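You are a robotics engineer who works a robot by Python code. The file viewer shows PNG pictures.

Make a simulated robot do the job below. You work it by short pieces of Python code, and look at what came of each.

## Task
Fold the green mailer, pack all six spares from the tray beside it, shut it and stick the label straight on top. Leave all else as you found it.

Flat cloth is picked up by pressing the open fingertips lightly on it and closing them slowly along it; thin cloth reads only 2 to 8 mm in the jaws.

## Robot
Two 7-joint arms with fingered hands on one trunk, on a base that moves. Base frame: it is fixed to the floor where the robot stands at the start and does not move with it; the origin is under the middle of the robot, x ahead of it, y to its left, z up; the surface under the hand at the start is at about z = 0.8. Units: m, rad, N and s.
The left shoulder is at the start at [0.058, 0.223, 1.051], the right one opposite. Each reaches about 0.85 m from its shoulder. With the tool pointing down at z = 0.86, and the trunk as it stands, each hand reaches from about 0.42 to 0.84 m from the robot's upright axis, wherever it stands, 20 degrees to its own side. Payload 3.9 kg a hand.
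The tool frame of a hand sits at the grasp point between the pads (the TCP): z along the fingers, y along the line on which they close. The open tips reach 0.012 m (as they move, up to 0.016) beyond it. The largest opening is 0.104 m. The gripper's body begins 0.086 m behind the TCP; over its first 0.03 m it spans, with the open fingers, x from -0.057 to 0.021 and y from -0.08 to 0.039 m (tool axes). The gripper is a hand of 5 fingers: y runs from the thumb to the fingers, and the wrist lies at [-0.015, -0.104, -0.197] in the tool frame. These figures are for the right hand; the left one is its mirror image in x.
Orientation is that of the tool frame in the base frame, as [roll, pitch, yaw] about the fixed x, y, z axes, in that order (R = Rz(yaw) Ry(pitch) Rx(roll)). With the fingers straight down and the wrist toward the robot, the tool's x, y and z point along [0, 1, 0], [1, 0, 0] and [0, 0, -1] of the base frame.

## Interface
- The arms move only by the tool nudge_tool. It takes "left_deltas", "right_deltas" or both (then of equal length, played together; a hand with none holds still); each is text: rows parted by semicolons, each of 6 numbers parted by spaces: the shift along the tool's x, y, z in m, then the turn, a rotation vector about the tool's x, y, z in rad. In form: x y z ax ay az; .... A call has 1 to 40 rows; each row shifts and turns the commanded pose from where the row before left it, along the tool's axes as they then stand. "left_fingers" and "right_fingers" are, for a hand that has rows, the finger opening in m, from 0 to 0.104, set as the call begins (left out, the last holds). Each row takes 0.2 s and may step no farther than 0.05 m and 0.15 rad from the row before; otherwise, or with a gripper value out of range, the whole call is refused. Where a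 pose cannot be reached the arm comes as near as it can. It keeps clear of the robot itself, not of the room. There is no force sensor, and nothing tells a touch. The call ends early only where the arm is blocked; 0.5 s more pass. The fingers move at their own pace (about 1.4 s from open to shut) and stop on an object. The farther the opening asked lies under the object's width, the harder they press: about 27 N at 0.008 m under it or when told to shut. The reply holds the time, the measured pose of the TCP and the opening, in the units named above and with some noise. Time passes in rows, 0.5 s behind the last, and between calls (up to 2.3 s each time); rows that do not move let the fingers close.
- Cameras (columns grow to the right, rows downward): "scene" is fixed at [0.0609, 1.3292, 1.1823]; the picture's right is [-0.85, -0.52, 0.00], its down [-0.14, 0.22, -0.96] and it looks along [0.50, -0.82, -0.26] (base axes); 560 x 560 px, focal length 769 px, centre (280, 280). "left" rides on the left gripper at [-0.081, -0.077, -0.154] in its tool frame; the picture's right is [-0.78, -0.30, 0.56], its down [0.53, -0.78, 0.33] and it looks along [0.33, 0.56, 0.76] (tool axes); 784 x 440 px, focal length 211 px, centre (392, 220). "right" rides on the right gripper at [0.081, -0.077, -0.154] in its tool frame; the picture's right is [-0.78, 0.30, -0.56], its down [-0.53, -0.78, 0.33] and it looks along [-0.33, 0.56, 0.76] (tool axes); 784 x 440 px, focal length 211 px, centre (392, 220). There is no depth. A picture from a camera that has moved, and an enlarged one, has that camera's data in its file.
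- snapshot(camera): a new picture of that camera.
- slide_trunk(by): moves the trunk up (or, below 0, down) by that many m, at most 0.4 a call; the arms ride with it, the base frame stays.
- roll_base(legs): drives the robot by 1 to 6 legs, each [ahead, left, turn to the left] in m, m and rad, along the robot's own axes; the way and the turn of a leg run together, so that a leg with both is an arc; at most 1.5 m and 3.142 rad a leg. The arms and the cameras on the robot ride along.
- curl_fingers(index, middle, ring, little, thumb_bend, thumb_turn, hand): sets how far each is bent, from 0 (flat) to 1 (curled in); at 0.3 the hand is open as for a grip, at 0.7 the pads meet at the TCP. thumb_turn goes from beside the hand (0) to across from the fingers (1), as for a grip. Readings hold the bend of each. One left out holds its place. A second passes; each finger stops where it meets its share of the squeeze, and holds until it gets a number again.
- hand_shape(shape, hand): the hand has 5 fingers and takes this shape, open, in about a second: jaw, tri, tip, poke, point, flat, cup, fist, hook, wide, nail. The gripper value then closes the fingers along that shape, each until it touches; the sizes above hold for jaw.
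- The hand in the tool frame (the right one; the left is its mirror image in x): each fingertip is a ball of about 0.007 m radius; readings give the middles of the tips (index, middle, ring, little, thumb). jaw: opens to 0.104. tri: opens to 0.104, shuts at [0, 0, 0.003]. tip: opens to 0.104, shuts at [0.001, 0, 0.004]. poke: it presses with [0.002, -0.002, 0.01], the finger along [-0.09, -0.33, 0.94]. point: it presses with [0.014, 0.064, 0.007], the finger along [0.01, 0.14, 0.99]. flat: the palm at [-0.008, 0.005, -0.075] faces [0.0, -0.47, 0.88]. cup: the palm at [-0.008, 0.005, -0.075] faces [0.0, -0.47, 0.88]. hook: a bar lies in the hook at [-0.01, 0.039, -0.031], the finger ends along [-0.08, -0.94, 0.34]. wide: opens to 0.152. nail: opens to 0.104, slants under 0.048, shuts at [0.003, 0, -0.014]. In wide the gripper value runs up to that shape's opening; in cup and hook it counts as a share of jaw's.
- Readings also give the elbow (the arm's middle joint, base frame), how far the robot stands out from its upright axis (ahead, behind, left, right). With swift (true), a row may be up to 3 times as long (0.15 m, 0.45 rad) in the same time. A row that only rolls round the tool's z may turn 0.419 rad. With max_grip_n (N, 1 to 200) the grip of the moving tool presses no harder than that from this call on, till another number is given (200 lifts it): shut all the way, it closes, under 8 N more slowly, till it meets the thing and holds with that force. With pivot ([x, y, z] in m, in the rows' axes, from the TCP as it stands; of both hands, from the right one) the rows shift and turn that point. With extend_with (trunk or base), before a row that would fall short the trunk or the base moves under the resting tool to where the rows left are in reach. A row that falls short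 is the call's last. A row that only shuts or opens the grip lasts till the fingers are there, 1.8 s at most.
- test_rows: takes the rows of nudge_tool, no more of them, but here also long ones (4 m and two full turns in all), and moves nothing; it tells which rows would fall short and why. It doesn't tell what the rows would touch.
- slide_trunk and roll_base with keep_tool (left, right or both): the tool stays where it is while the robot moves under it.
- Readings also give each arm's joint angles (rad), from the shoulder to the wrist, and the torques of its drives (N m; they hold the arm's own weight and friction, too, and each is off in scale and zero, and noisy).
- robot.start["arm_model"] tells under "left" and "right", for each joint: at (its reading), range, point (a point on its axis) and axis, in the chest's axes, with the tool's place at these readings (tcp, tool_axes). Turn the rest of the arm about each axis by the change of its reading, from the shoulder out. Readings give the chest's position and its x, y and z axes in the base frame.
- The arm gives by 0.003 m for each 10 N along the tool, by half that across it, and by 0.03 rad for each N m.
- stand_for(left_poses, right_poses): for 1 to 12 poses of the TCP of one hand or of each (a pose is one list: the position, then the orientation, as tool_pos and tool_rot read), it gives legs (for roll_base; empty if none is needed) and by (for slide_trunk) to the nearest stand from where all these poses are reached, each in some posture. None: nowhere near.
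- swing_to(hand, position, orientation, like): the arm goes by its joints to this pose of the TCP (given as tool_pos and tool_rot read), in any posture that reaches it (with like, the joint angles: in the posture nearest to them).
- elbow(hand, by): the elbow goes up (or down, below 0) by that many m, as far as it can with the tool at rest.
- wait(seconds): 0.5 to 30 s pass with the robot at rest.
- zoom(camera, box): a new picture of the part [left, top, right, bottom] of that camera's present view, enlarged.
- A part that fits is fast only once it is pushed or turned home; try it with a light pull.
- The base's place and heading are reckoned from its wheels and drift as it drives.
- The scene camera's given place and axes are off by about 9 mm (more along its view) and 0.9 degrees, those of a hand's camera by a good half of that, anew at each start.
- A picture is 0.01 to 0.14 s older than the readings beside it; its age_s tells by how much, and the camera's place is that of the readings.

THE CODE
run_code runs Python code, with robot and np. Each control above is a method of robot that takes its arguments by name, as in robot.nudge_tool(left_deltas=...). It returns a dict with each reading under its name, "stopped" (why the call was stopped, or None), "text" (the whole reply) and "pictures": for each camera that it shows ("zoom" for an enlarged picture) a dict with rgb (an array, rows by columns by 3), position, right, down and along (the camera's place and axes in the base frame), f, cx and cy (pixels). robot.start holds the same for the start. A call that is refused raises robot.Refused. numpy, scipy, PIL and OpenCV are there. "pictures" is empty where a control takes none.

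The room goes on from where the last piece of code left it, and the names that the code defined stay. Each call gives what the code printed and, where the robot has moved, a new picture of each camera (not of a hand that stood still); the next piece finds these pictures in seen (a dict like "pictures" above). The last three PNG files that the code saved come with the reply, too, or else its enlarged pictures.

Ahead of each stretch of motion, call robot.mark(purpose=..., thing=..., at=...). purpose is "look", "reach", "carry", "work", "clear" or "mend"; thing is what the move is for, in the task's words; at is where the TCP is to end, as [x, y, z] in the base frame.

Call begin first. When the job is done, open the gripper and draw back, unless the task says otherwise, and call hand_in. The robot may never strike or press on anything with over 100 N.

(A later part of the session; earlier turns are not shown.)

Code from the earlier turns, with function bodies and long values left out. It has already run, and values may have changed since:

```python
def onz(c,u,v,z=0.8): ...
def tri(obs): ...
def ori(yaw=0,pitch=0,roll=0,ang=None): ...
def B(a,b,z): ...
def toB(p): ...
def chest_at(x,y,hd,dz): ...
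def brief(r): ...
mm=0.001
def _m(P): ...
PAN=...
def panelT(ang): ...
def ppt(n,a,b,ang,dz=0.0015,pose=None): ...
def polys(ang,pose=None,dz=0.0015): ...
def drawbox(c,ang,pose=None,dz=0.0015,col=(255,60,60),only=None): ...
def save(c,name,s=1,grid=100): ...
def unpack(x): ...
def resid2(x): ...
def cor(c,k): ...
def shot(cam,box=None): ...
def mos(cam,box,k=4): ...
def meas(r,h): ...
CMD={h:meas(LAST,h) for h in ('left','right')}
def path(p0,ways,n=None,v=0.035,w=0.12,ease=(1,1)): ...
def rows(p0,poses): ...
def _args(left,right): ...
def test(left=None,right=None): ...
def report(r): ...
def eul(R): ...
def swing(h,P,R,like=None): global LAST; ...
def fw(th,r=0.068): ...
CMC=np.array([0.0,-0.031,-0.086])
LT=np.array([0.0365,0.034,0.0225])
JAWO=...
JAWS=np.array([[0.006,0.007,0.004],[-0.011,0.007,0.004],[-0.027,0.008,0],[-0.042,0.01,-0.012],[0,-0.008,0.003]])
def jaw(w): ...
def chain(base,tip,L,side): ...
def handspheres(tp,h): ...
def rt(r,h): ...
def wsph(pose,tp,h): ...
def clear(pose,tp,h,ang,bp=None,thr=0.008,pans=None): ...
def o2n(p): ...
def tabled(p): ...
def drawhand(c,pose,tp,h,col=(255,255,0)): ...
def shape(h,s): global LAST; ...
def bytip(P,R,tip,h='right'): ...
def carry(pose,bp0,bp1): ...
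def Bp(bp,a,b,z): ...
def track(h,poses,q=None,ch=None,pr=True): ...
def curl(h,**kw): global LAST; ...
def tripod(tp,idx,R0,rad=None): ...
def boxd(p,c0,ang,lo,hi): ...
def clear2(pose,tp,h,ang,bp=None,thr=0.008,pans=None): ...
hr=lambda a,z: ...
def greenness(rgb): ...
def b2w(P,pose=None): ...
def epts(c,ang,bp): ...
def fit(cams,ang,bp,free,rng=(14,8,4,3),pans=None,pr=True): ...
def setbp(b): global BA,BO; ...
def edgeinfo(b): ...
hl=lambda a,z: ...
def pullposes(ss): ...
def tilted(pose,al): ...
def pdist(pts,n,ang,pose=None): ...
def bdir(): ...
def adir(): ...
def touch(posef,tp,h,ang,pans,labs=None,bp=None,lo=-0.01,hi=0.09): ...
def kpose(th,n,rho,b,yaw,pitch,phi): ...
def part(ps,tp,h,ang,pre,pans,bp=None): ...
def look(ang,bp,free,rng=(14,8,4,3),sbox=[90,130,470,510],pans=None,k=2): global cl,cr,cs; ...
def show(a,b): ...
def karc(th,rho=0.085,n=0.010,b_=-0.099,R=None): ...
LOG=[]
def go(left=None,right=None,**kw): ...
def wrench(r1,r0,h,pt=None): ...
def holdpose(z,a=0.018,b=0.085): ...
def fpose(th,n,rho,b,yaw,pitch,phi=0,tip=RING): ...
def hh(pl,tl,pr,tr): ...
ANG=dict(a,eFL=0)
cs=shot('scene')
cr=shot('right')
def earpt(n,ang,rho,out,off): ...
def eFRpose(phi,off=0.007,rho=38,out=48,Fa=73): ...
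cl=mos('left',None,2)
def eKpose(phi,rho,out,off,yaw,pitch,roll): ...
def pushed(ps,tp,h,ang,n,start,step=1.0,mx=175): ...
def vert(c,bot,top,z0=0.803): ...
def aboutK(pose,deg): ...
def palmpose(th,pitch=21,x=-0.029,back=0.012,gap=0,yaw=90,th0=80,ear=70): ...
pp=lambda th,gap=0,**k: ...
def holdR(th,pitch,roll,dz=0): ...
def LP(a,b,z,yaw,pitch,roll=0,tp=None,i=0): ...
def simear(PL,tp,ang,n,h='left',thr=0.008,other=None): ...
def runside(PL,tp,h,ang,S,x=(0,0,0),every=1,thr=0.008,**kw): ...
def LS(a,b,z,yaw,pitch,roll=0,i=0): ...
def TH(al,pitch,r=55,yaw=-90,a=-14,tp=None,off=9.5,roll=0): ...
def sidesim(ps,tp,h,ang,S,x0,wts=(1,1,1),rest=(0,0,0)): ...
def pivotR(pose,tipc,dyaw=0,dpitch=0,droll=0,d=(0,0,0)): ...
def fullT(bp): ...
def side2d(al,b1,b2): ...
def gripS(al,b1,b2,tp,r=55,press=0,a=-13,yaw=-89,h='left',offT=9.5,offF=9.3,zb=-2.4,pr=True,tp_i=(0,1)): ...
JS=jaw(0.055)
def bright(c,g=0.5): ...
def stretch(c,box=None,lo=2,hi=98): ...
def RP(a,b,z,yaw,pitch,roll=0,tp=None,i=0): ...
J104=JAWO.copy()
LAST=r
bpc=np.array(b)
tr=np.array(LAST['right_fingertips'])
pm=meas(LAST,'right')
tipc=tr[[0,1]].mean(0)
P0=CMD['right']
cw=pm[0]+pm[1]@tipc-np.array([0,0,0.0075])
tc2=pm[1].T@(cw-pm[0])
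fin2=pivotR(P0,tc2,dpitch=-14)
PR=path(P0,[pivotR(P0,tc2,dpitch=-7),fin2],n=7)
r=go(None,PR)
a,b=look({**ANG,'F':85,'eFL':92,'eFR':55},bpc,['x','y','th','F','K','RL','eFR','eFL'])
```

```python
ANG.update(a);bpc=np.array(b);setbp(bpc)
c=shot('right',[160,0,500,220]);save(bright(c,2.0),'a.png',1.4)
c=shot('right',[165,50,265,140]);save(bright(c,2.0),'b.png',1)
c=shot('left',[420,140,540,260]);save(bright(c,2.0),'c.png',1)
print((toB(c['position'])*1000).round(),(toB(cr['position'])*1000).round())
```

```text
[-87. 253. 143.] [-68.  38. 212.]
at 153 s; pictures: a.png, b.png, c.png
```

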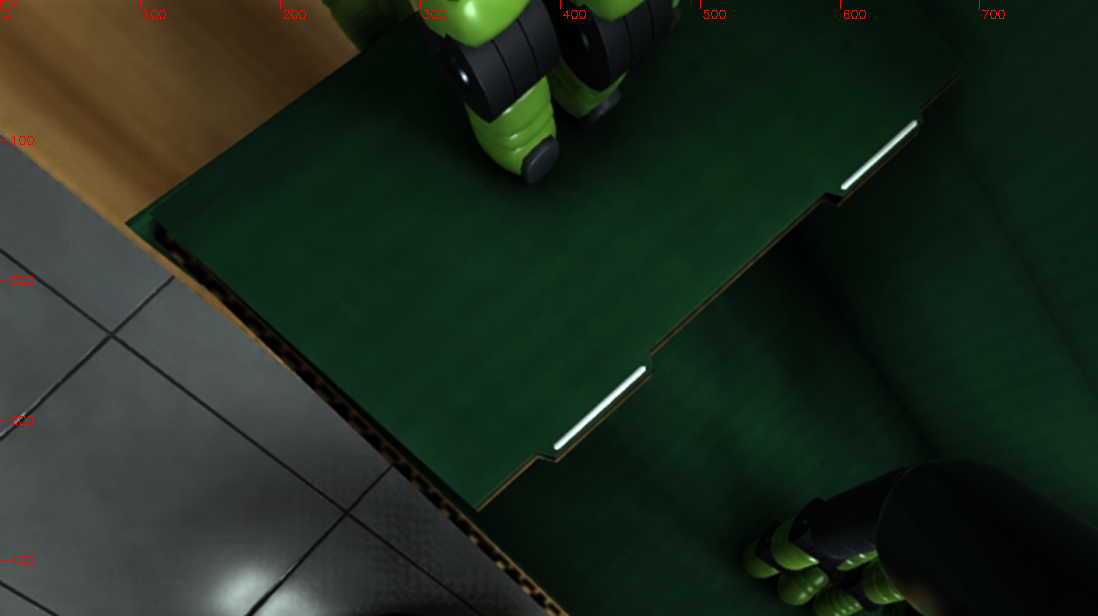

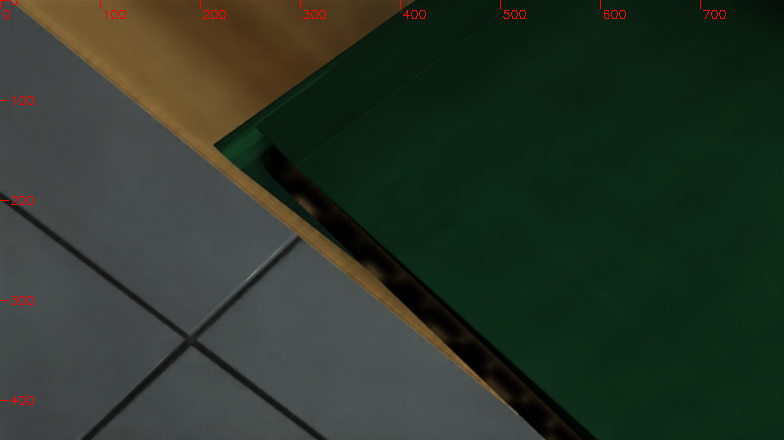

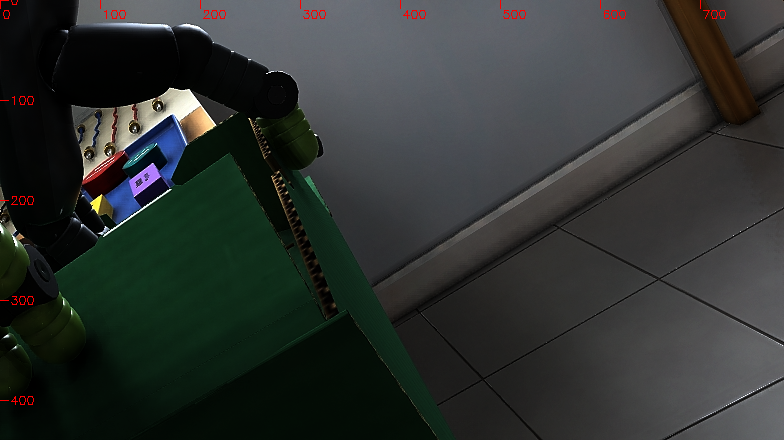

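```python
def fpos(psi,s,al=90,off=9.3):
    b1=min(psi,90+ (psi-180)*0.15) if psi>75 else psi
    h0,h1,h2,do,no,di,ni=side2d(al,b1,psi-b1)
    return h2+s*di+off*ni
def straddle(F,bT,tp,a=-13,yaw=-89,h='left',zb=-2.4,up=False):
    f=tp[[0,1]].mean(0);v=(f-tp[4])[1:];D=np.hypot(*v)*1000
    dz=np.sqrt(max(D*D-(bT-F[0])**2,0))*(1 if up else -1)
    T=np.array([bT,F[1]+dz])
    pitch=np.degrees(np.arctan2(F[1]-T[1],T[0]-F[0])+np.arctan2(v[1],v[0]))
    print('F',F.round(1),'T',T.round(1),'pitch %.1f'%pitch)
    sg=1 if h=='left' else -1
    return bytip(B(a*mm,sg*T[0]*mm,(T[1]+zb)*mm),ori(yaw,pitch),tp[4],h)
def FP(F,pitch,tp,a=-13,yaw=-89,h='left',zb=-2.4):
    sg=1 if h=='left' else -1
    f=tp[[0,1]].mean(0)
    ps=bytip(B(a*mm,sg*F[0]*mm,(F[1]+zb)*mm),ori(yaw,pitch),f,h)
    t=toB(ps[0]+ps[1]@(tp[4]*([-1,1,1] if h=='left' else 1)))*1000
    print('F',np.round(F,1),'pitch',pitch,'thumb',(t-[0,0,zb]).round(1))
    return ps
J33=jaw(0.033);print(J33)
for psi,s in [(75,26),(90,26.5),(105,27),(120,27),(135,28),(145,32),(152,40),(159,50)]:
    F=fpos(psi,s);print(psi,end=' ');straddle(F,131,J33)
print(toB(CMD['left'][0]+CMD['left'][1]@(jaw(0.04)[[0,1]].mean(0)*[-1,1,1]))*1000)
```

```text
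[[ 0.006   0.0231  0.0037]
 [-0.0111  0.0234  0.004 ]
 [-0.0273  0.0243  0.0001]
 [-0.0423  0.0249 -0.0143]
 [ 0.0002 -0.0243  0.0026]]
75 F [89.7 90. ] T [131.   66.5] pitch 31.3
90 F [85.9 83.5] T [131.   68.5] pitch 19.9
105 F [83.8 75.9] T [131.  70.] pitch 8.8
120 F [84.2 68.2] T [131.   59.6] pitch 12.0
135 F [85.9 60.2] T [131.   45.3] pitch 19.9
145 F [86.3 52.4] T [131.   36.3] pitch 21.3
152 F [85.2 42.2] T [131.   29.4] pitch 17.2
159 F [85.6 29.7] T [131.   15.6] pitch 18.8
[-11.7701  89.6044  88.351 ]
at 153 s; pictures: none, as the robot has not moved
```

```python
robot.mark(purpose='work',thing='front wall of the green mailer',at=fin2[0].round(3).tolist())
curl('right',thumb_bend=0.485)
c=shot('right',[165,50,265,140]);save(bright(c,0.8),'b.png',1)
c=shot('left',[420,140,540,260]);save(bright(c,0.7),'c.png',1)
J36=jaw(0.036)
W=[FP(fpos(90,27),32,J36),FP(fpos(105,27),25,J36),FP(fpos(120,28),20,J36),FP([83,57],14,J36),FP([81.5,44],8,J36),FP([81,29],2,J36)]
PL=path(CMD['left'],W,v=0.003,w=0.03)
A2={**ANG,'F':89,'eFL':90}
def lift(ps,dz=0.0024): return (ps[0]+[0,0,dz],ps[1])
x=runside([lift(p) for p in PL],J36,'left',A2,'L',x=(89,73,2),every=3)
track('left',PL)
print(hh(W[-1],J36,CMD['right'],np.array(LAST['right_fingertips'])))
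```

```text
right None [[0.0068, 0.0589, 0.0034], [-0.0119, 0.0576, 0.002], [-0.0271, 0.0586, -0.0001], [-0.043, 0.056, -0.0188], [0.0043, -0.0301, -0.0012]] [0.3, 0.32, 0.3, 0.31, 0.5, 0.98] 0.0729
F [85.4 83.5] pitch 32 thumb [-16.5 128.8  57.8]
F [83.8 75.9] pitch 25 thumb [-16.6 130.1  55.8]
F [83.4 67.7] pitch 20 thumb [-16.6 131.2  51.7]
F [83 57] pitch 14 thumb [-16.6 132.2  46.1]
F [81.5 44. ] pitch 8 thumb [-16.6 131.6  38.3]
F [81 29] pitch 2 thumb [-16.6 131.4  28.5]
[-21.  90.  89.] [-15. 131.  59.] [90. 67. 11.] {'middle3': 'IL a-3 r102 n-10 c0.0', 'index3': 'IL a-21 r102 n-10 c0.2'} ['eFL:thumb3- 5.7']
[-21.  86.  85.] [-16. 129.  58.] [89. 54. 38.] {'thumb3': 'SL a-16 r57 n-10 c0.0', 'middle3': 'IL a-4 r106 n-10 c0.0', 'index3': 'IL a-21 r106 n-10 c0.2'} ['eFL:thumb3- 3.8']
[-22.  84.  80.] [-17. 129.  57.] [89. 55. 48.] {'middle3': 'IL a-4 r107 n-10 c-0.0', 'thumb3': 'SL a-17 r56 n-10 c-0.0', 'index3': 'IL a-22 r107 n-10 c0.2'} ['eFL:thumb3- 4.4']
[-22.  84.  73.] [-17. 131.  55.] [87. 60. 54.] {'middle3': 'IL a-4 r109 n-10 c-0.0', 'thumb3': 'SL a-17 r54 n-10 c-0.0', 'index3': 'IL a-22 r109 n-10 c0.2'} ['eFL:thumb3- 5.5']
[-22.  83.  65.] [-17. 132.  50.] [86. 66. 60.] {'thumb3': 'SL a-17 r50 n-10 c0.0', 'middle3': 'IL a-4 r113 n-10 c0.0', 'index3': 'IL a-22 r113 n-10 c0.2'} ['eFL:thumb3- 6.6']
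[-22.  83.  55.] [-17. 132.  45.] [84. 70. 66.] {'thumb3': 'SL a-17 r45 n-10 c0.0', 'middle3': 'IL a-4 r118 n-10 c0.0', 'index3': 'IL a-22 r118 n-10 c0.2'} ['eFL:thumb3- 7.3']
[-22.  81.  44.] [-17. 132.  38.] [84. 74. 71.] {'middle3': 'IL a-4 r126 n-10 c-0.0', 'thumb3': 'SL a-17 r38 n-10 c-0.0', 'index3': 'IL a-22 r125 n-10 c0.2'} ['eFL:thumb3- 6.6']
[-22.  81.  33.] [-17. 131.  31.] [84. 77. 75.] {'middle3': 'IL a-4 r134 n-10 c-0.0', 'thumb3': 'SL a-17 r31 n-10 c-0.0', 'index3': 'IL a-22 r134 n-10 c0.2'} ['eFL:thumb3- 6.4']
[-22.  81.  29.] [-17. 131.  29.] [83. 78. 76.] {'middle3': 'IL a-4 r137 n-10 c-0.0', 'thumb3': 'SL a-17 r29 n-10 c0.0', 'index3': 'IL a-22 r137 n-10 c0.2'} ['eFL:thumb3- 6.4']
left ik err 0.0000 margin 0.45 q [ 1.04  0.64 -1.04  1.45  1.7  -1.35 -1.14] elbow [0.33 0.8  1.01] wrist [0.57 0.61 1.02]
middle1-index1 61
at 155 s; pictures: scene, b.png, c.png
```

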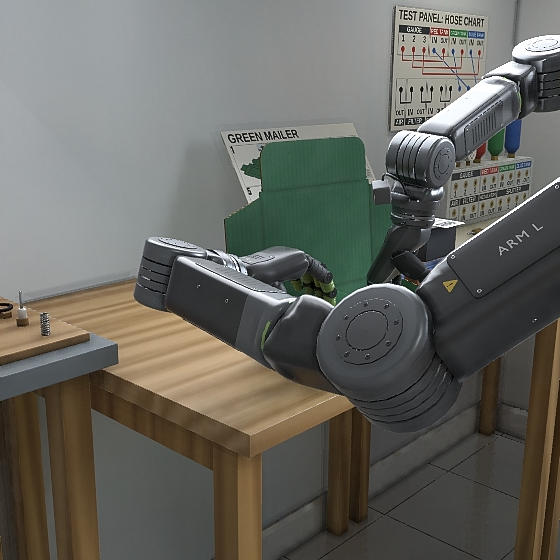

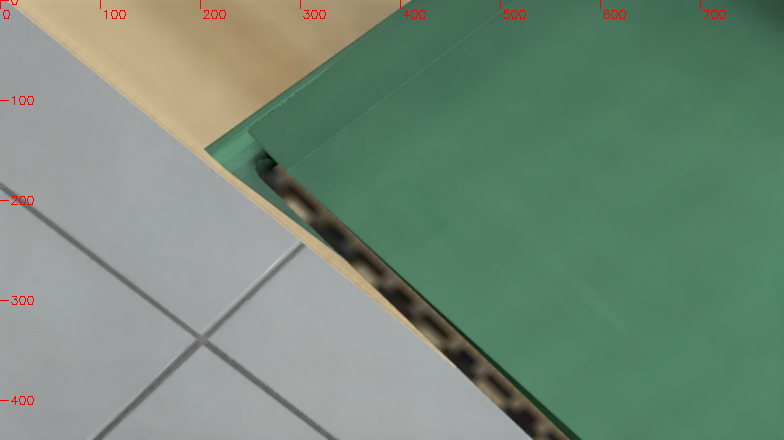

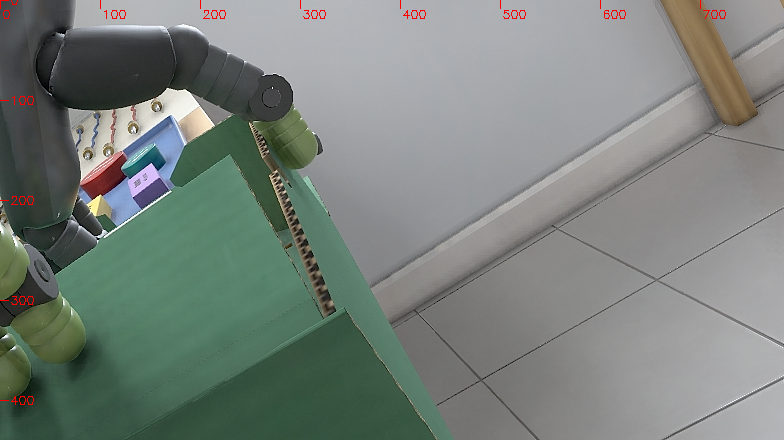

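```python
W=[FP(fpos(90,27),32,J36),FP(fpos(105,27),25,J36),FP([82.5,67.5],20,J36),FP([81.3,57],14,J36),FP([80,44],8,J36),FP([79.7,29],2,J36)]
PL=[CMD['left']]+path(CMD['left'],W,n=14)
fin3=pivotR(CMD['right'],tc2,dpitch=2.5,d=(0,0,-0.001))
PR=path(CMD['right'],[fin3],n=2)+[fin3]*13
test(PL,PR)
robot.mark(purpose='work',thing='left inner wall of the green mailer',at=W[-1][0].round(3).tolist())
r=go(PL,PR,left_fingers=0.036)
a,b=look({**ANG,'F':89,'eFL':90,'SL':88,'RL':90,'IL':65},bpc,['x','y','th','F','K','RL','IL'])
```

```text
F [85.4 83.5] pitch 32 thumb [-16.5 128.8  57.8]
F [83.8 75.9] pitch 25 thumb [-16.6 130.1  55.8]
F [82.5 67.5] pitch 20 thumb [-16.6 130.3  51.5]
F [81.3 57. ] pitch 14 thumb [-16.6 130.5  46.1]
F [80 44] pitch 8 thumb [-16.6 130.1  38.3]
F [79.7 29. ] pitch 2 thumb [-16.6 130.1  28.5]
every row is in reach
left fingertips at the last pose, as now bent (base frame): [[0.51, 0.479, 0.829], [0.526, 0.476, 0.829], [0.543, 0.471, 0.833], [0.557, 0.466, 0.845], [0.53, 0.532, 0.828]]
right fingertips at the last pose, as now bent (base frame): [[0.487, 0.378, 0.805], [0.485, 0.361, 0.806], [0.487, 0.345, 0.807], [0.494, 0.329, 0.825], [0.413, 0.382, 0.852]]
t 158.2 stopped None
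left B [-13.7 104.8  31.3] err mm [2.3 0.3 1.7] rot [-0.005  0.    -0.004] w 0.0362 q [ 0.95  0.58 -0.87  1.46  1.6  -1.45 -1.12] el [0.32 0.79 0.98]
   bend [0.56, 0.57, 0.56, 0.56, 0.57, 1.0] tipsB [[-18.9, 78.1, 28.5], [-2.6, 80.1, 28.8], [15.1, 80.0, 32.6], [28.9, 80.2, 44.3], [-14.1, 130.7, 27.3]]
right B [-59.7 -42.2  40. ] err mm [1.8 0.8 3. ] rot [-0.02  0.    0.  ] w 0.0696 q [ 1.75  0.3  -1.99  1.77  1.48 -1.16  1.5 ] el [0.37 0.09 1.18]
   bend [0.34, 0.32, 0.3, 0.31, 0.5, 0.98] tipsB [[-18.3, -28.2, 10.7], [-9.1, -43.9, 10.0], [-4.1, -58.4, 11.3], [5.8, -72.5, 28.9], [-88.3, -44.7, 55.8]]
EXTRA ["left joints allow a turn about the tool's z of: [2.094, -2.443]", "right joints allow a turn about the tool's z of: [1.92, -2.793]"]
fit {'x': 0.5083, 'y': 0.4014, 'th': -0.2795, 'F': 86.5, 'K': 84.6, 'RL': 32.0, 'IL': 114.3} n 698 inl 315 med 1.15
centre depth 74.2 lateral -294.0 turn vs table -4.1
at 158 s; pictures: scene, right, left, a.png, b.png, c.png
```

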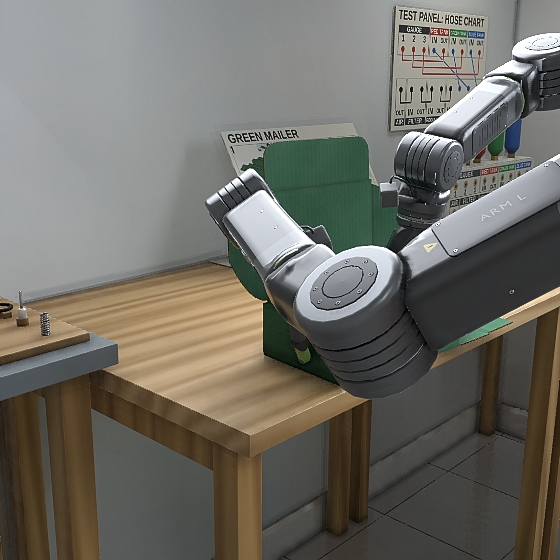

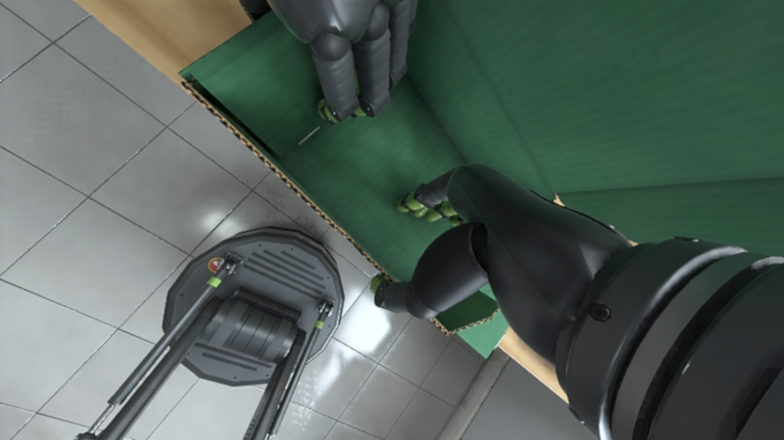

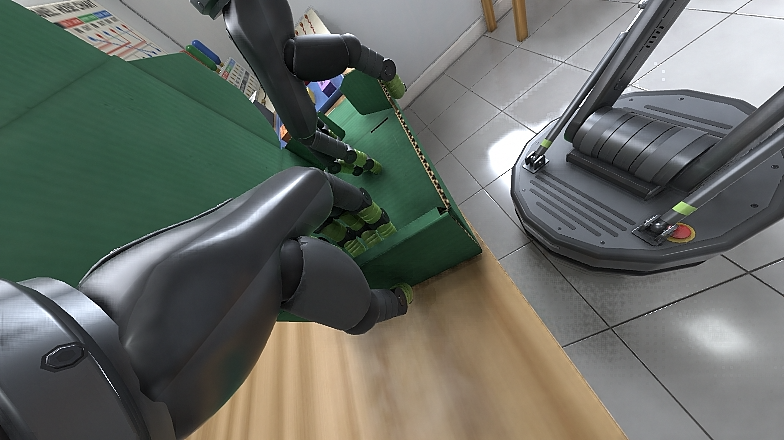

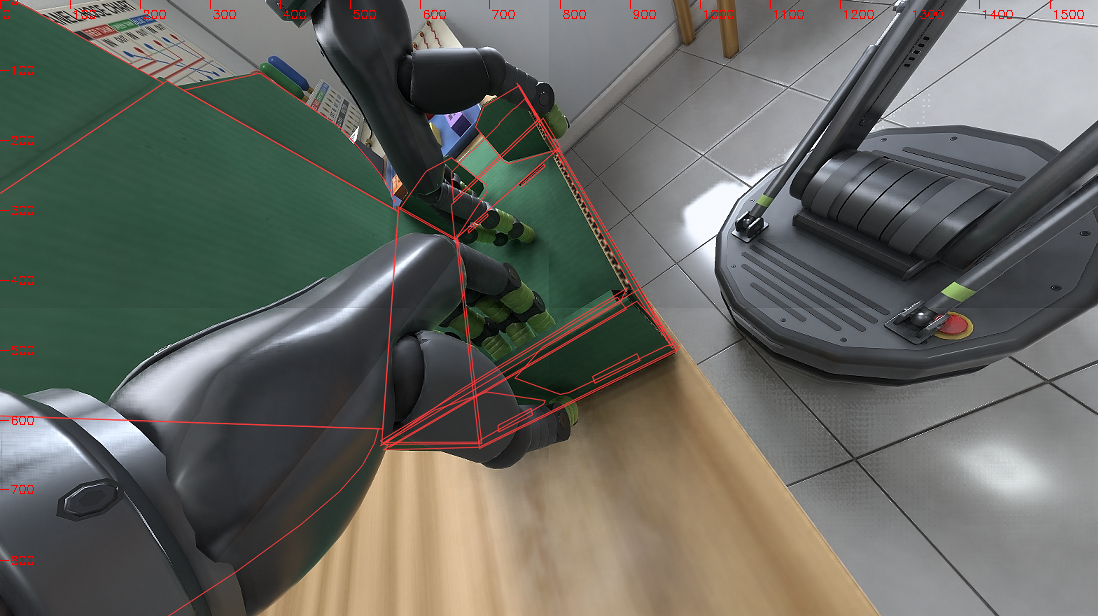

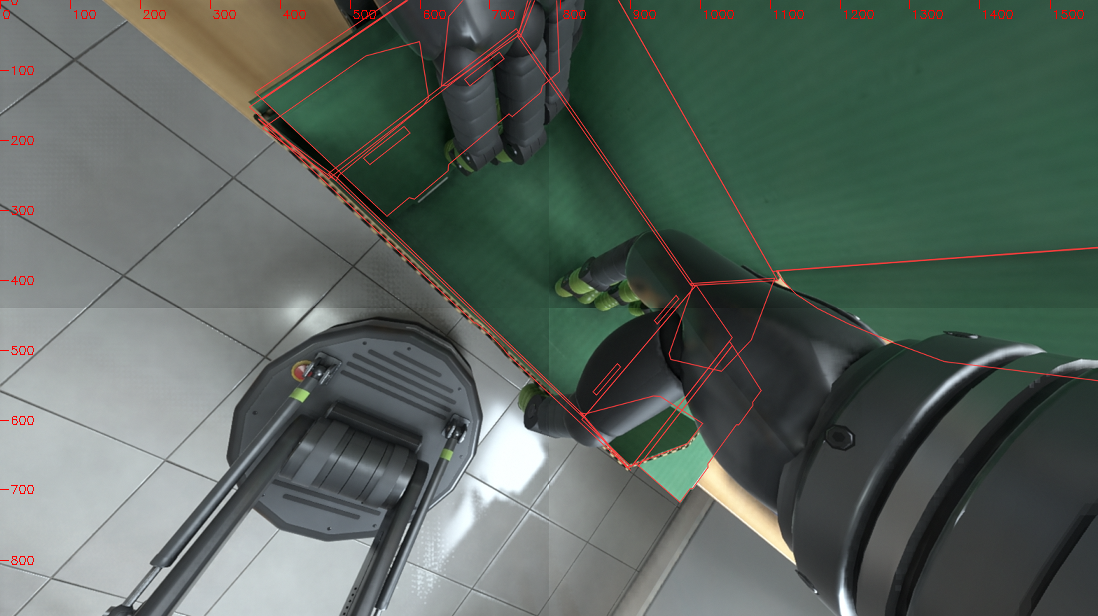

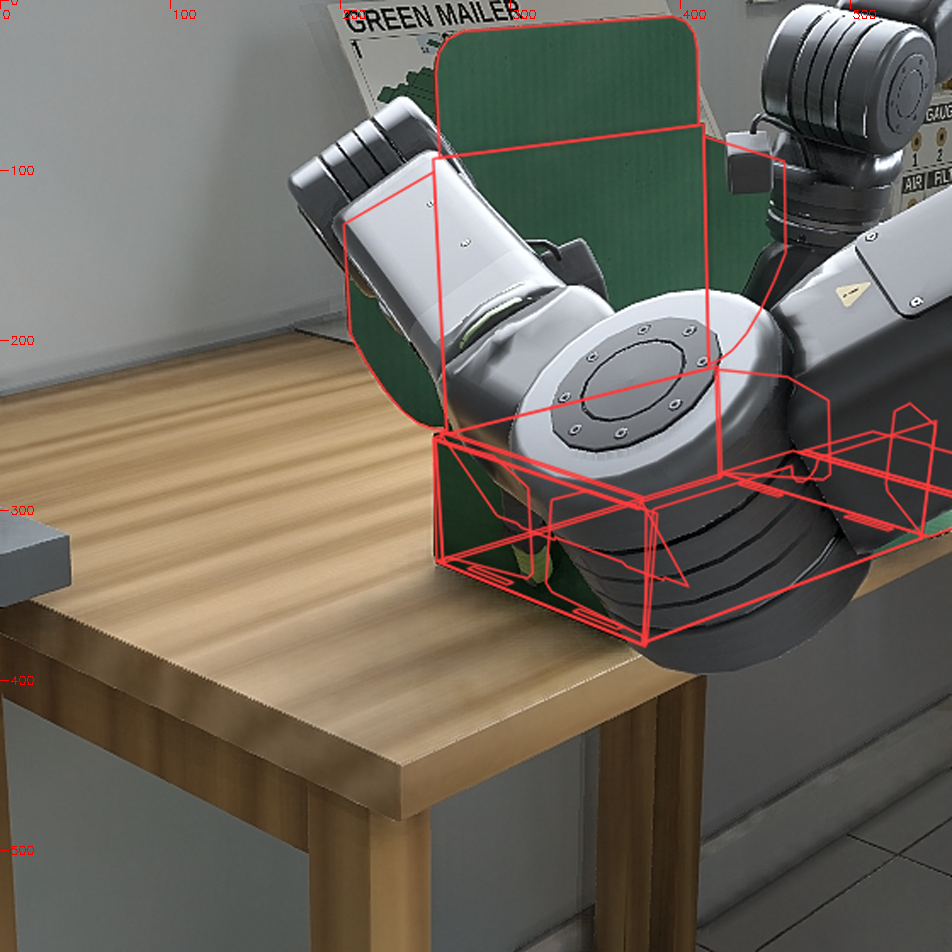

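```python
c1=shot('right',[165,30,365,180]);save(bright(c1,0.7),'a.png',1.4)
c2=shot('left',[340,170,500,310]);save(bright(c2,0.7),'b.png',1.4)
bpc=np.array(b);setbp(bpc);ANG.update(F=a['F'],K=a['K'],eFL=90)
a,b=fit([c1,c2,cl,cr],{**ANG,'SL':88,'RL':75,'IL':75},bpc,['SL','RL','IL'],rng=(20,10,5,3))
save(drawbox(bright(c1,0.7),a,b),'c.png',1.4)
```

```text
fit {'SL': 87.0, 'RL': 44.4, 'IL': 102.8} n 685 inl 332 med 1.05
at 158 s; pictures: a.png, b.png, c.png
```

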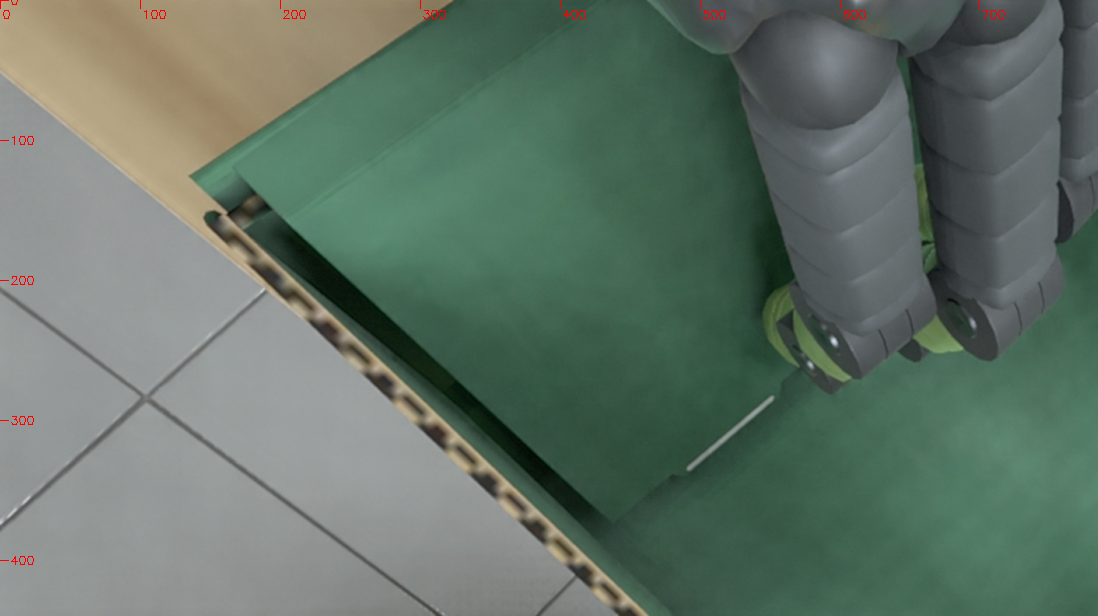

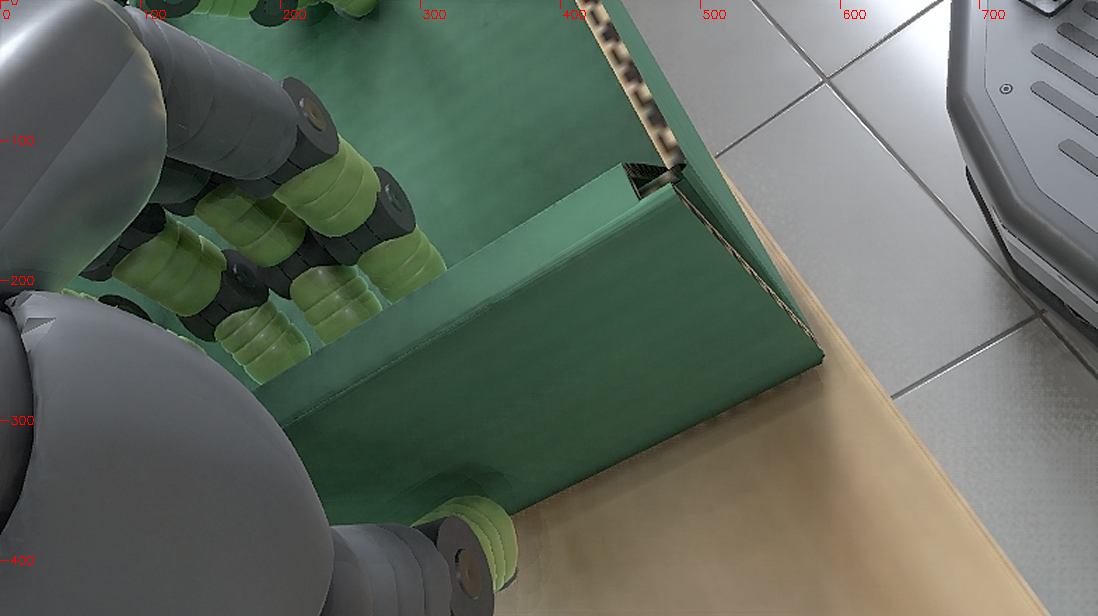

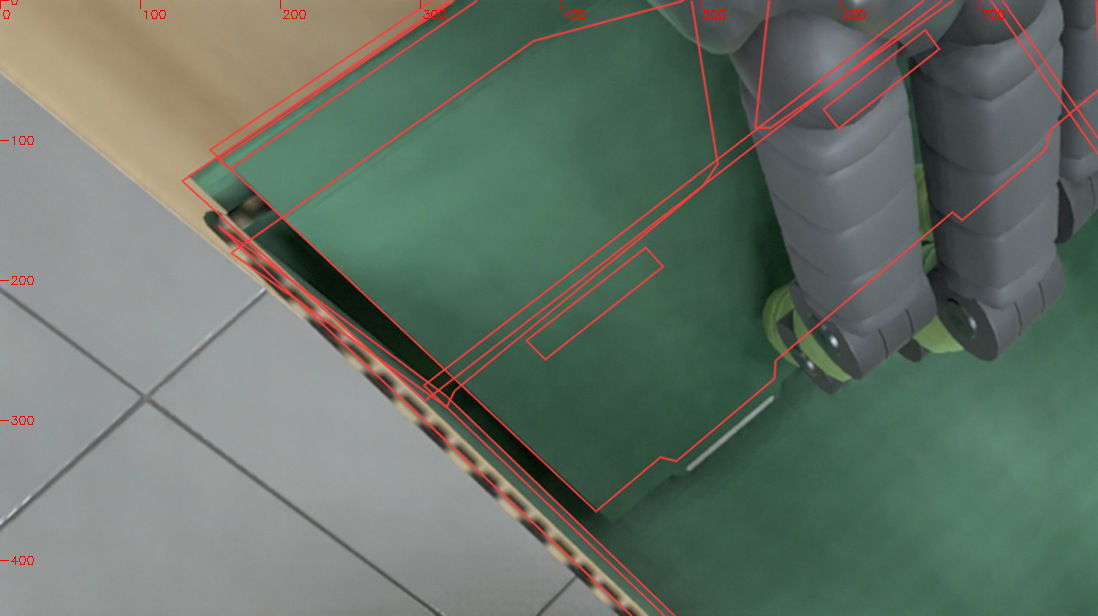

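```python
robot.mark(purpose='work',thing='left inner wall of the green mailer',at=CMD['left'][0].round(3).tolist())
r=curl('left',index=0.78,middle=0.78,ring=0.78,little=0.78);print(r['text']);report(r)
c1=shot('right',[165,30,365,180]);save(bright(c1,0.7),'a.png',1.4)
c2=shot('left',[340,170,500,310]);save(bright(c2,0.7),'b.png',1.4)
c3=shot('scene',[230,270,370,410]);save(bright(c3,0.7),'c.png',1.2)
```

```text
left None [[-0.0044, -0.0085, -0.0093], [0.01, -0.0081, -0.0149], [0.0251, -0.0093, -0.0156], [0.0357, -0.0066, -0.0245], [0.0001, -0.0385, 0.0047]] [0.78, 0.79, 0.78, 0.78, 0.55, 1.0] 0.0176
time: 159.5
left_tool_pos: [0.5228, 0.5029, 0.8302]
left_tool_rot: [3.106, 0.0, -0.261]
left_gripper_width: 0.0176
left_shape: fingers
left_bend: [0.78, 0.79, 0.78, 0.78, 0.55, 1.0]
left_fingertips: [[-0.0044, -0.0085, -0.0093], [0.01, -0.0081, -0.0149], [0.0251, -0.0093, -0.0156], [0.0357, -0.0066, -0.0245], [0.0001, -0.0385, 0.0047]]
left_joint angles: [0.953, 0.576, -0.869, 1.459, 1.592, -1.454, -1.121]
left_joint torques: [15.79, 4.56, 4.98, 2.12, -0.18, 0.08, 0.03]
left_elbow: [0.324, 0.7832, 0.9817]
right_tool_pos: [0.4405, 0.3771, 0.8395]
right_tool_rot: [-2.625, -0.004, 1.504]
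right_gripper_width: 0.0701
right_shape: fingers
right_bend: [0.34, 0.33, 0.3, 0.31, 0.5, 0.98]
right_fingertips: [[0.0054, 0.0523, 0.0058], [-0.0112, 0.0568, 0.0034], [-0.0271, 0.0586, -0.0001], [-0.043, 0.056, -0.0188], [0.0034, -0.0326, 0.0002]]
right_joint angles: [1.752, 0.297, -1.986, 1.765, 1.477, -1.161, 1.494]
right_joint torques: [13.88, 0.26, 4.06, -0.03, 0.11, -0.57, -0.1]
right_elbow: [0.3681, 0.0871, 1.1806]
trunk travel left (down, up): [-0.265, 0.126]
robot x, y, heading: [0.0442, 0.4155, -0.062]
stands out: [0.564, 0.386, 0.47, 0.368]
chest position: [0.0328, 0.4131, 1.1505]
chest axes: [[0.9963, -0.0624, -0.0596], [0.0625, 0.998, -0.0003], [0.0595, -0.0035, 0.9982]]
t 159.5 stopped None
left B [-14.  101.6  30.2] err mm [ 0.8 -2.2  0.6] rot [-0.001 -0.     0.004] w 0.0176 q [ 0.95  0.58 -0.87  1.46  1.59 -1.45 -1.12] el [0.32 0.78 0.98]
   bend [0.78, 0.79, 0.78, 0.78, 0.55, 1.0] tipsB [[-18.6, 110.3, 39.2], [-4.2, 110.4, 44.8], [10.9, 111.9, 45.5], [21.5, 109.7, 54.4], [-14.6, 139.9, 24.1]]
right B [-58.4 -42.1  39.5] err mm [1.2 1.9 2.5] rot [-0.016  0.002 -0.004] w 0.0701 q [ 1.75  0.3  -1.99  1.76  1.48 -1.16  1.49] el [0.37 0.09 1.18]
   bend [0.34, 0.33, 0.3, 0.31, 0.5, 0.98] tipsB [[-17.9, -27.7, 8.6], [-9.5, -42.8, 8.4], [-2.9, -57.7, 10.5], [7.3, -71.8, 28.0], [-86.9, -44.8, 55.4]]
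at 160 s; pictures: scene, left, a.png, b.png, c.png
```

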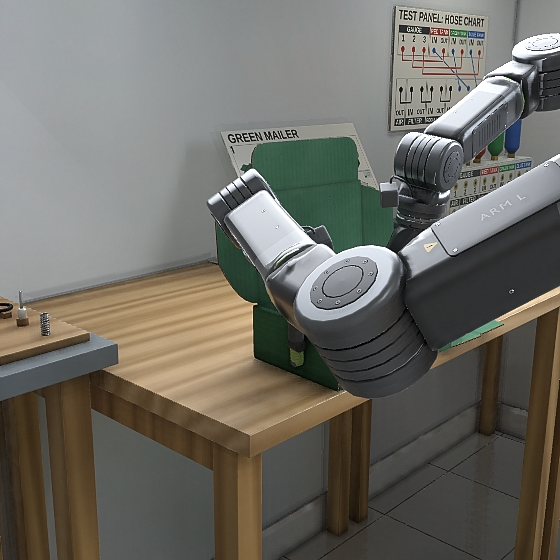

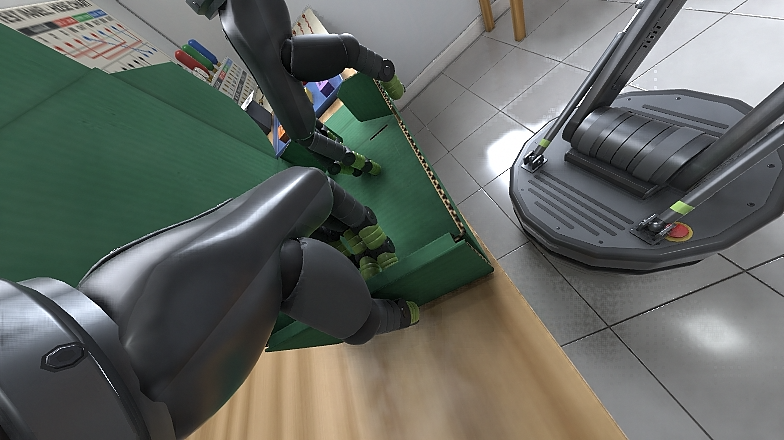

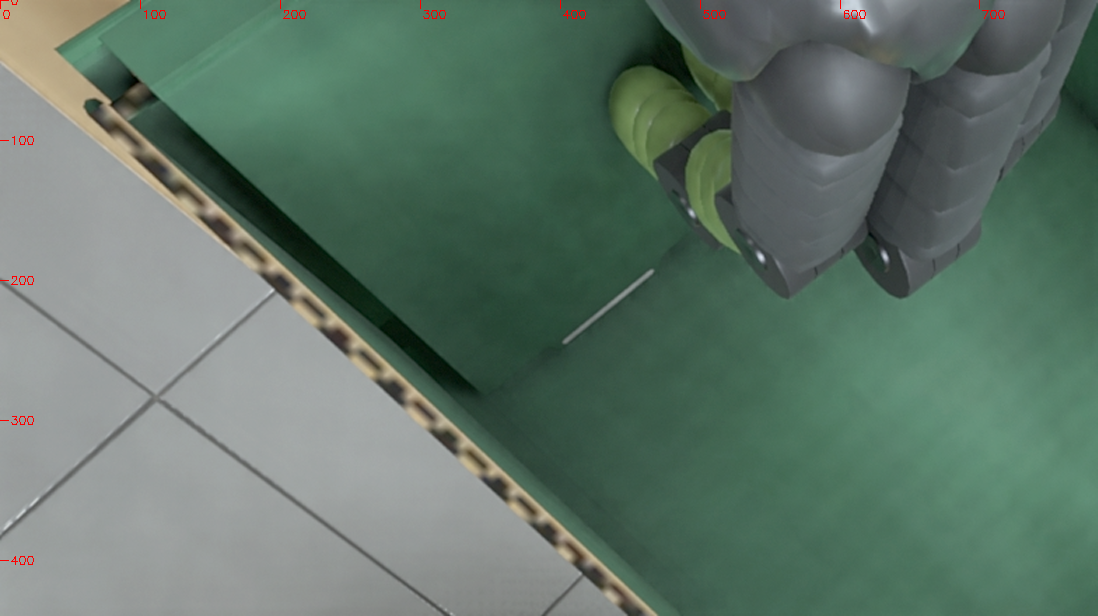

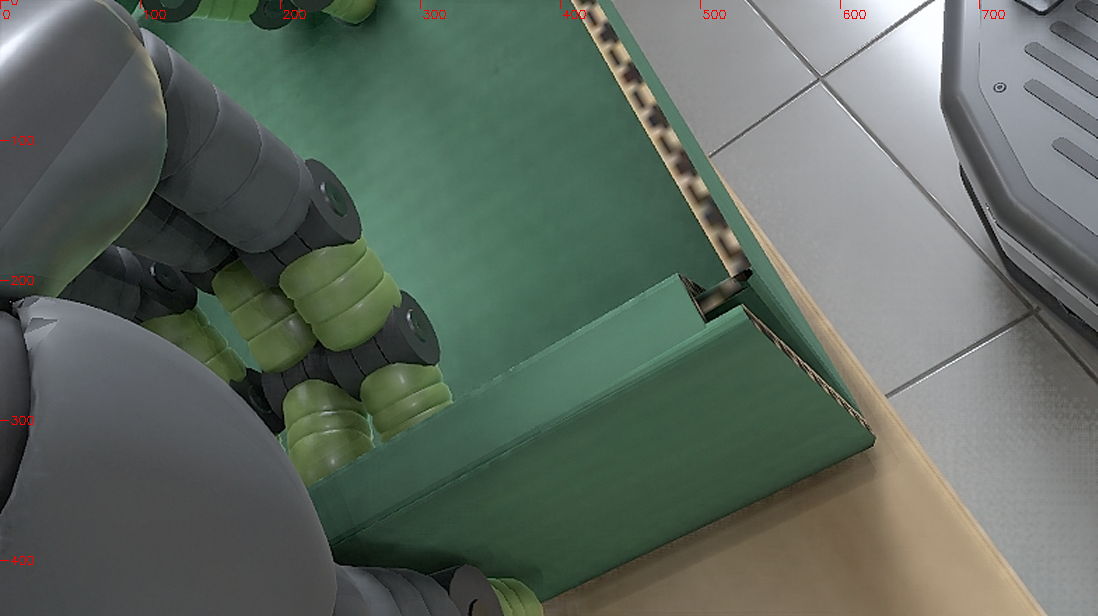

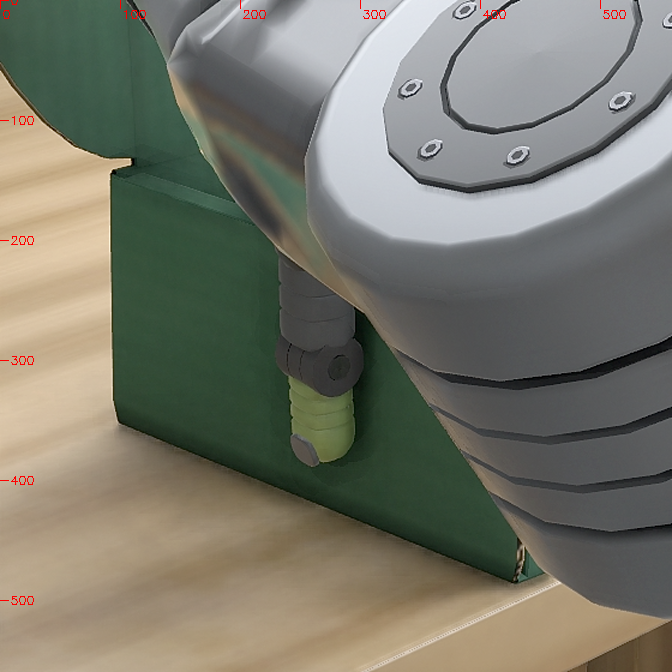

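```python
b0=bpc+np.r_[bdir()[:2]*0.008,0]
a,b=look({**ANG,'SL':86,'RL':85,'IL':80},b0,['x','y','th','F','K','SL','RL','IL'],rng=(25,14,8,4,3))
a,b=fit([c1,c2,c3,cl,cr,cs],a,b,['x','y','th','F','K','SL','RL','IL'],rng=(10,5,3))
save(drawbox(bright(c1,0.7),a,b),'b.png',1.4);save(drawbox(bright(c2,0.7),a,b),'c.png',1.4)
```

```text
fit {'x': 0.5134, 'y': 0.4158, 'th': -0.262, 'F': 87.0, 'K': 83.6, 'SL': 91.4, 'RL': 92.7, 'IL': 83.8} n 798 inl 404 med 0.97
centre depth 76.2 lateral -278.9 turn vs table -3.1
fit {'x': 0.5134, 'y': 0.4158, 'th': -0.2616, 'F': 86.8, 'K': 83.7, 'SL': 91.1, 'RL': 73.5, 'IL': 110.7} n 1126 inl 545 med 1.08
at 160 s; pictures: a.png, b.png, c.png
```

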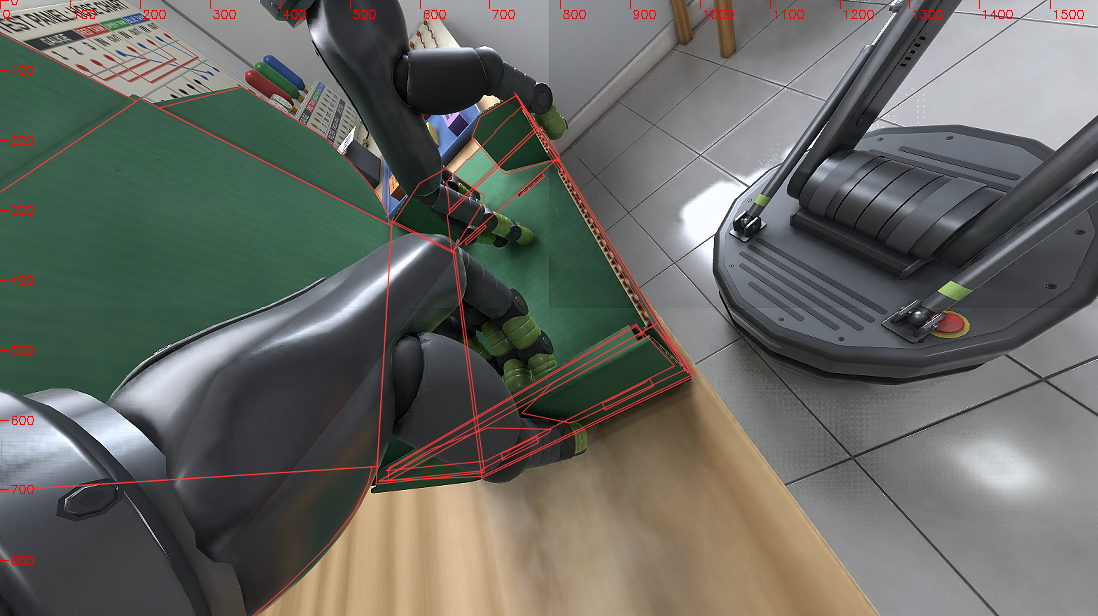

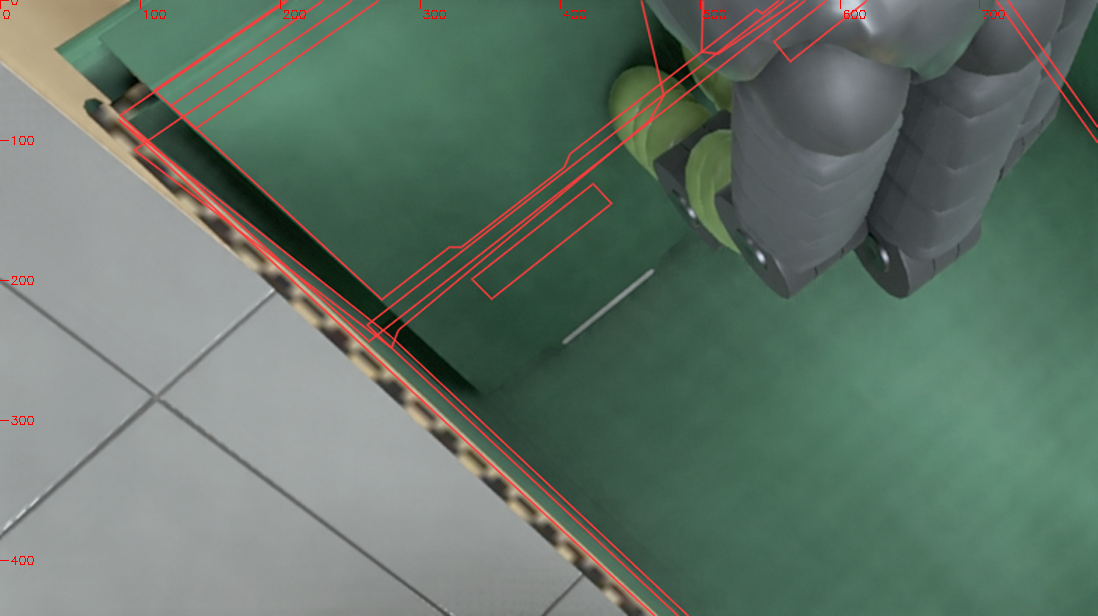

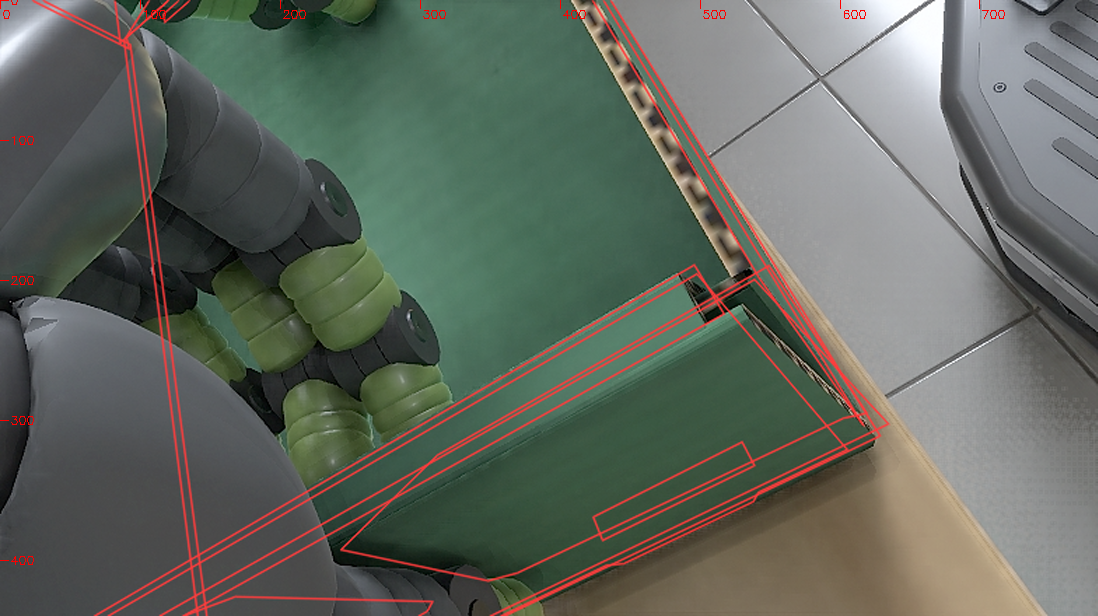

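```python
bpc=np.array(b);setbp(bpc);ANG.update(F=a['F'],K=a['K'])
def T2(p,q,s=1.4,ca=None,cb=None):
    x=tri([(ca or c1,p[0]/s,p[1]/s),(cb or c2,q[0]/s,q[1]/s)])
    x=x[0] if isinstance(x,tuple) else x
    return (toB(x)*1000).round(1)
print('outer top',T2((57,48),(745,307)))
print('h1',T2((100,38),(706,321)))
print('h2',T2((175,103),(678,275)))
print('front wall corner',T2((100,108),(742,270)))
for n,p in [('corner',(482,393)),('mark0',(565,343)),('mark1',(653,271)),('floor corner',(385,320))]:
    print(n,[(toB(onz(c1,p[0]/1.4,p[1]/1.4,0.8+z))*1000).round(1).tolist() for z in (0.003,0.006,0.009)])
print('outer bottom',(toB(onz(c2,875/1.4,441/1.4,0.801))*1000).round(1),(toB(onz(c3,118/1.2,422/1.2,0.801))*1000).round(1),(toB(onz(c3,515/1.2,580/1.2,0.801))*1000).round(1))
report(LAST)
print({k:PAN[k] for k in ('SL','RL','IL')})
```

```text
outer top [-77.1 119.9  77.3]
h1 [-73.  119.   76.9]
h2 [-72.4 112.   75.2]
front wall corner [-78.6 115.3  75.2]
corner [[-70.7, 98.3, 3.0], [-70.8, 97.2, 6.0], [-70.8, 96.0, 9.0]]
mark0 [[-51.9, 95.9, 3.0], [-52.3, 94.8, 6.0], [-52.6, 93.7, 9.0]]
mark1 [[-28.3, 95.9, 3.0], [-29.0, 94.8, 6.0], [-29.7, 93.7, 9.0]]
floor corner [[-73.3, 117.3, 3.0], [-73.4, 115.9, 6.0], [-73.4, 114.5, 9.0]]
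outer bottom [-75.1 118.4   1. ] [ 77.7 119.3   1. ] [-74.4 118.4   1. ]
t 159.5 stopped None
left B [-13.5  86.6  30.2] err mm [ 0.7 -2.3  0.6] rot [-0.001 -0.     0.004] w 0.0176 q [ 0.95  0.58 -0.87  1.46  1.59 -1.45 -1.12] el [0.32 0.78 0.98]
   bend [0.78, 0.79, 0.78, 0.78, 0.55, 1.0] tipsB [[-17.9, 95.4, 39.2], [-3.5, 95.2, 44.8], [11.6, 96.4, 45.5], [22.2, 94.0, 54.4], [-13.4, 124.9, 24.1]]
right B [-60.5 -56.3  39.5] err mm [1.2 1.8 2.5] rot [-0.016  0.002 -0.004] w 0.0701 q [ 1.75  0.3  -1.99  1.76  1.48 -1.16  1.49] el [0.37 0.09 1.18]
   bend [0.34, 0.33, 0.3, 0.31, 0.5, 0.98] tipsB [[-19.7, -42.6, 8.6], [-11.5, -57.9, 8.4], [-5.2, -72.9, 10.5], [4.7, -87.2, 28.0], [-89.0, -58.5, 55.4]]
{'SL': ('base', ((0, 118.5), (1, 0)), [(-78.3, 118.5), (-78.3, 189.7), (78.3, 189.7), (78.3, 118.5)]), 'RL': ('SL', ((0, 189.7), (1, 0)), [(-73.5, 189.7), (-73.5, 196), (73.5, 196), (73.5, 189.7)]), 'IL': ('RL', ((0, 196), (1, 0)), [(-73.5, 196), (-71, 265), (-55, 265), (-53, 268), (-27, 268), (-25, 265), (25, 265), (27, 268), (53, 268), (55, 265), (71, 265), (73.5, 196)])}
at 160 s; pictures: none, as the robot has not moved
```

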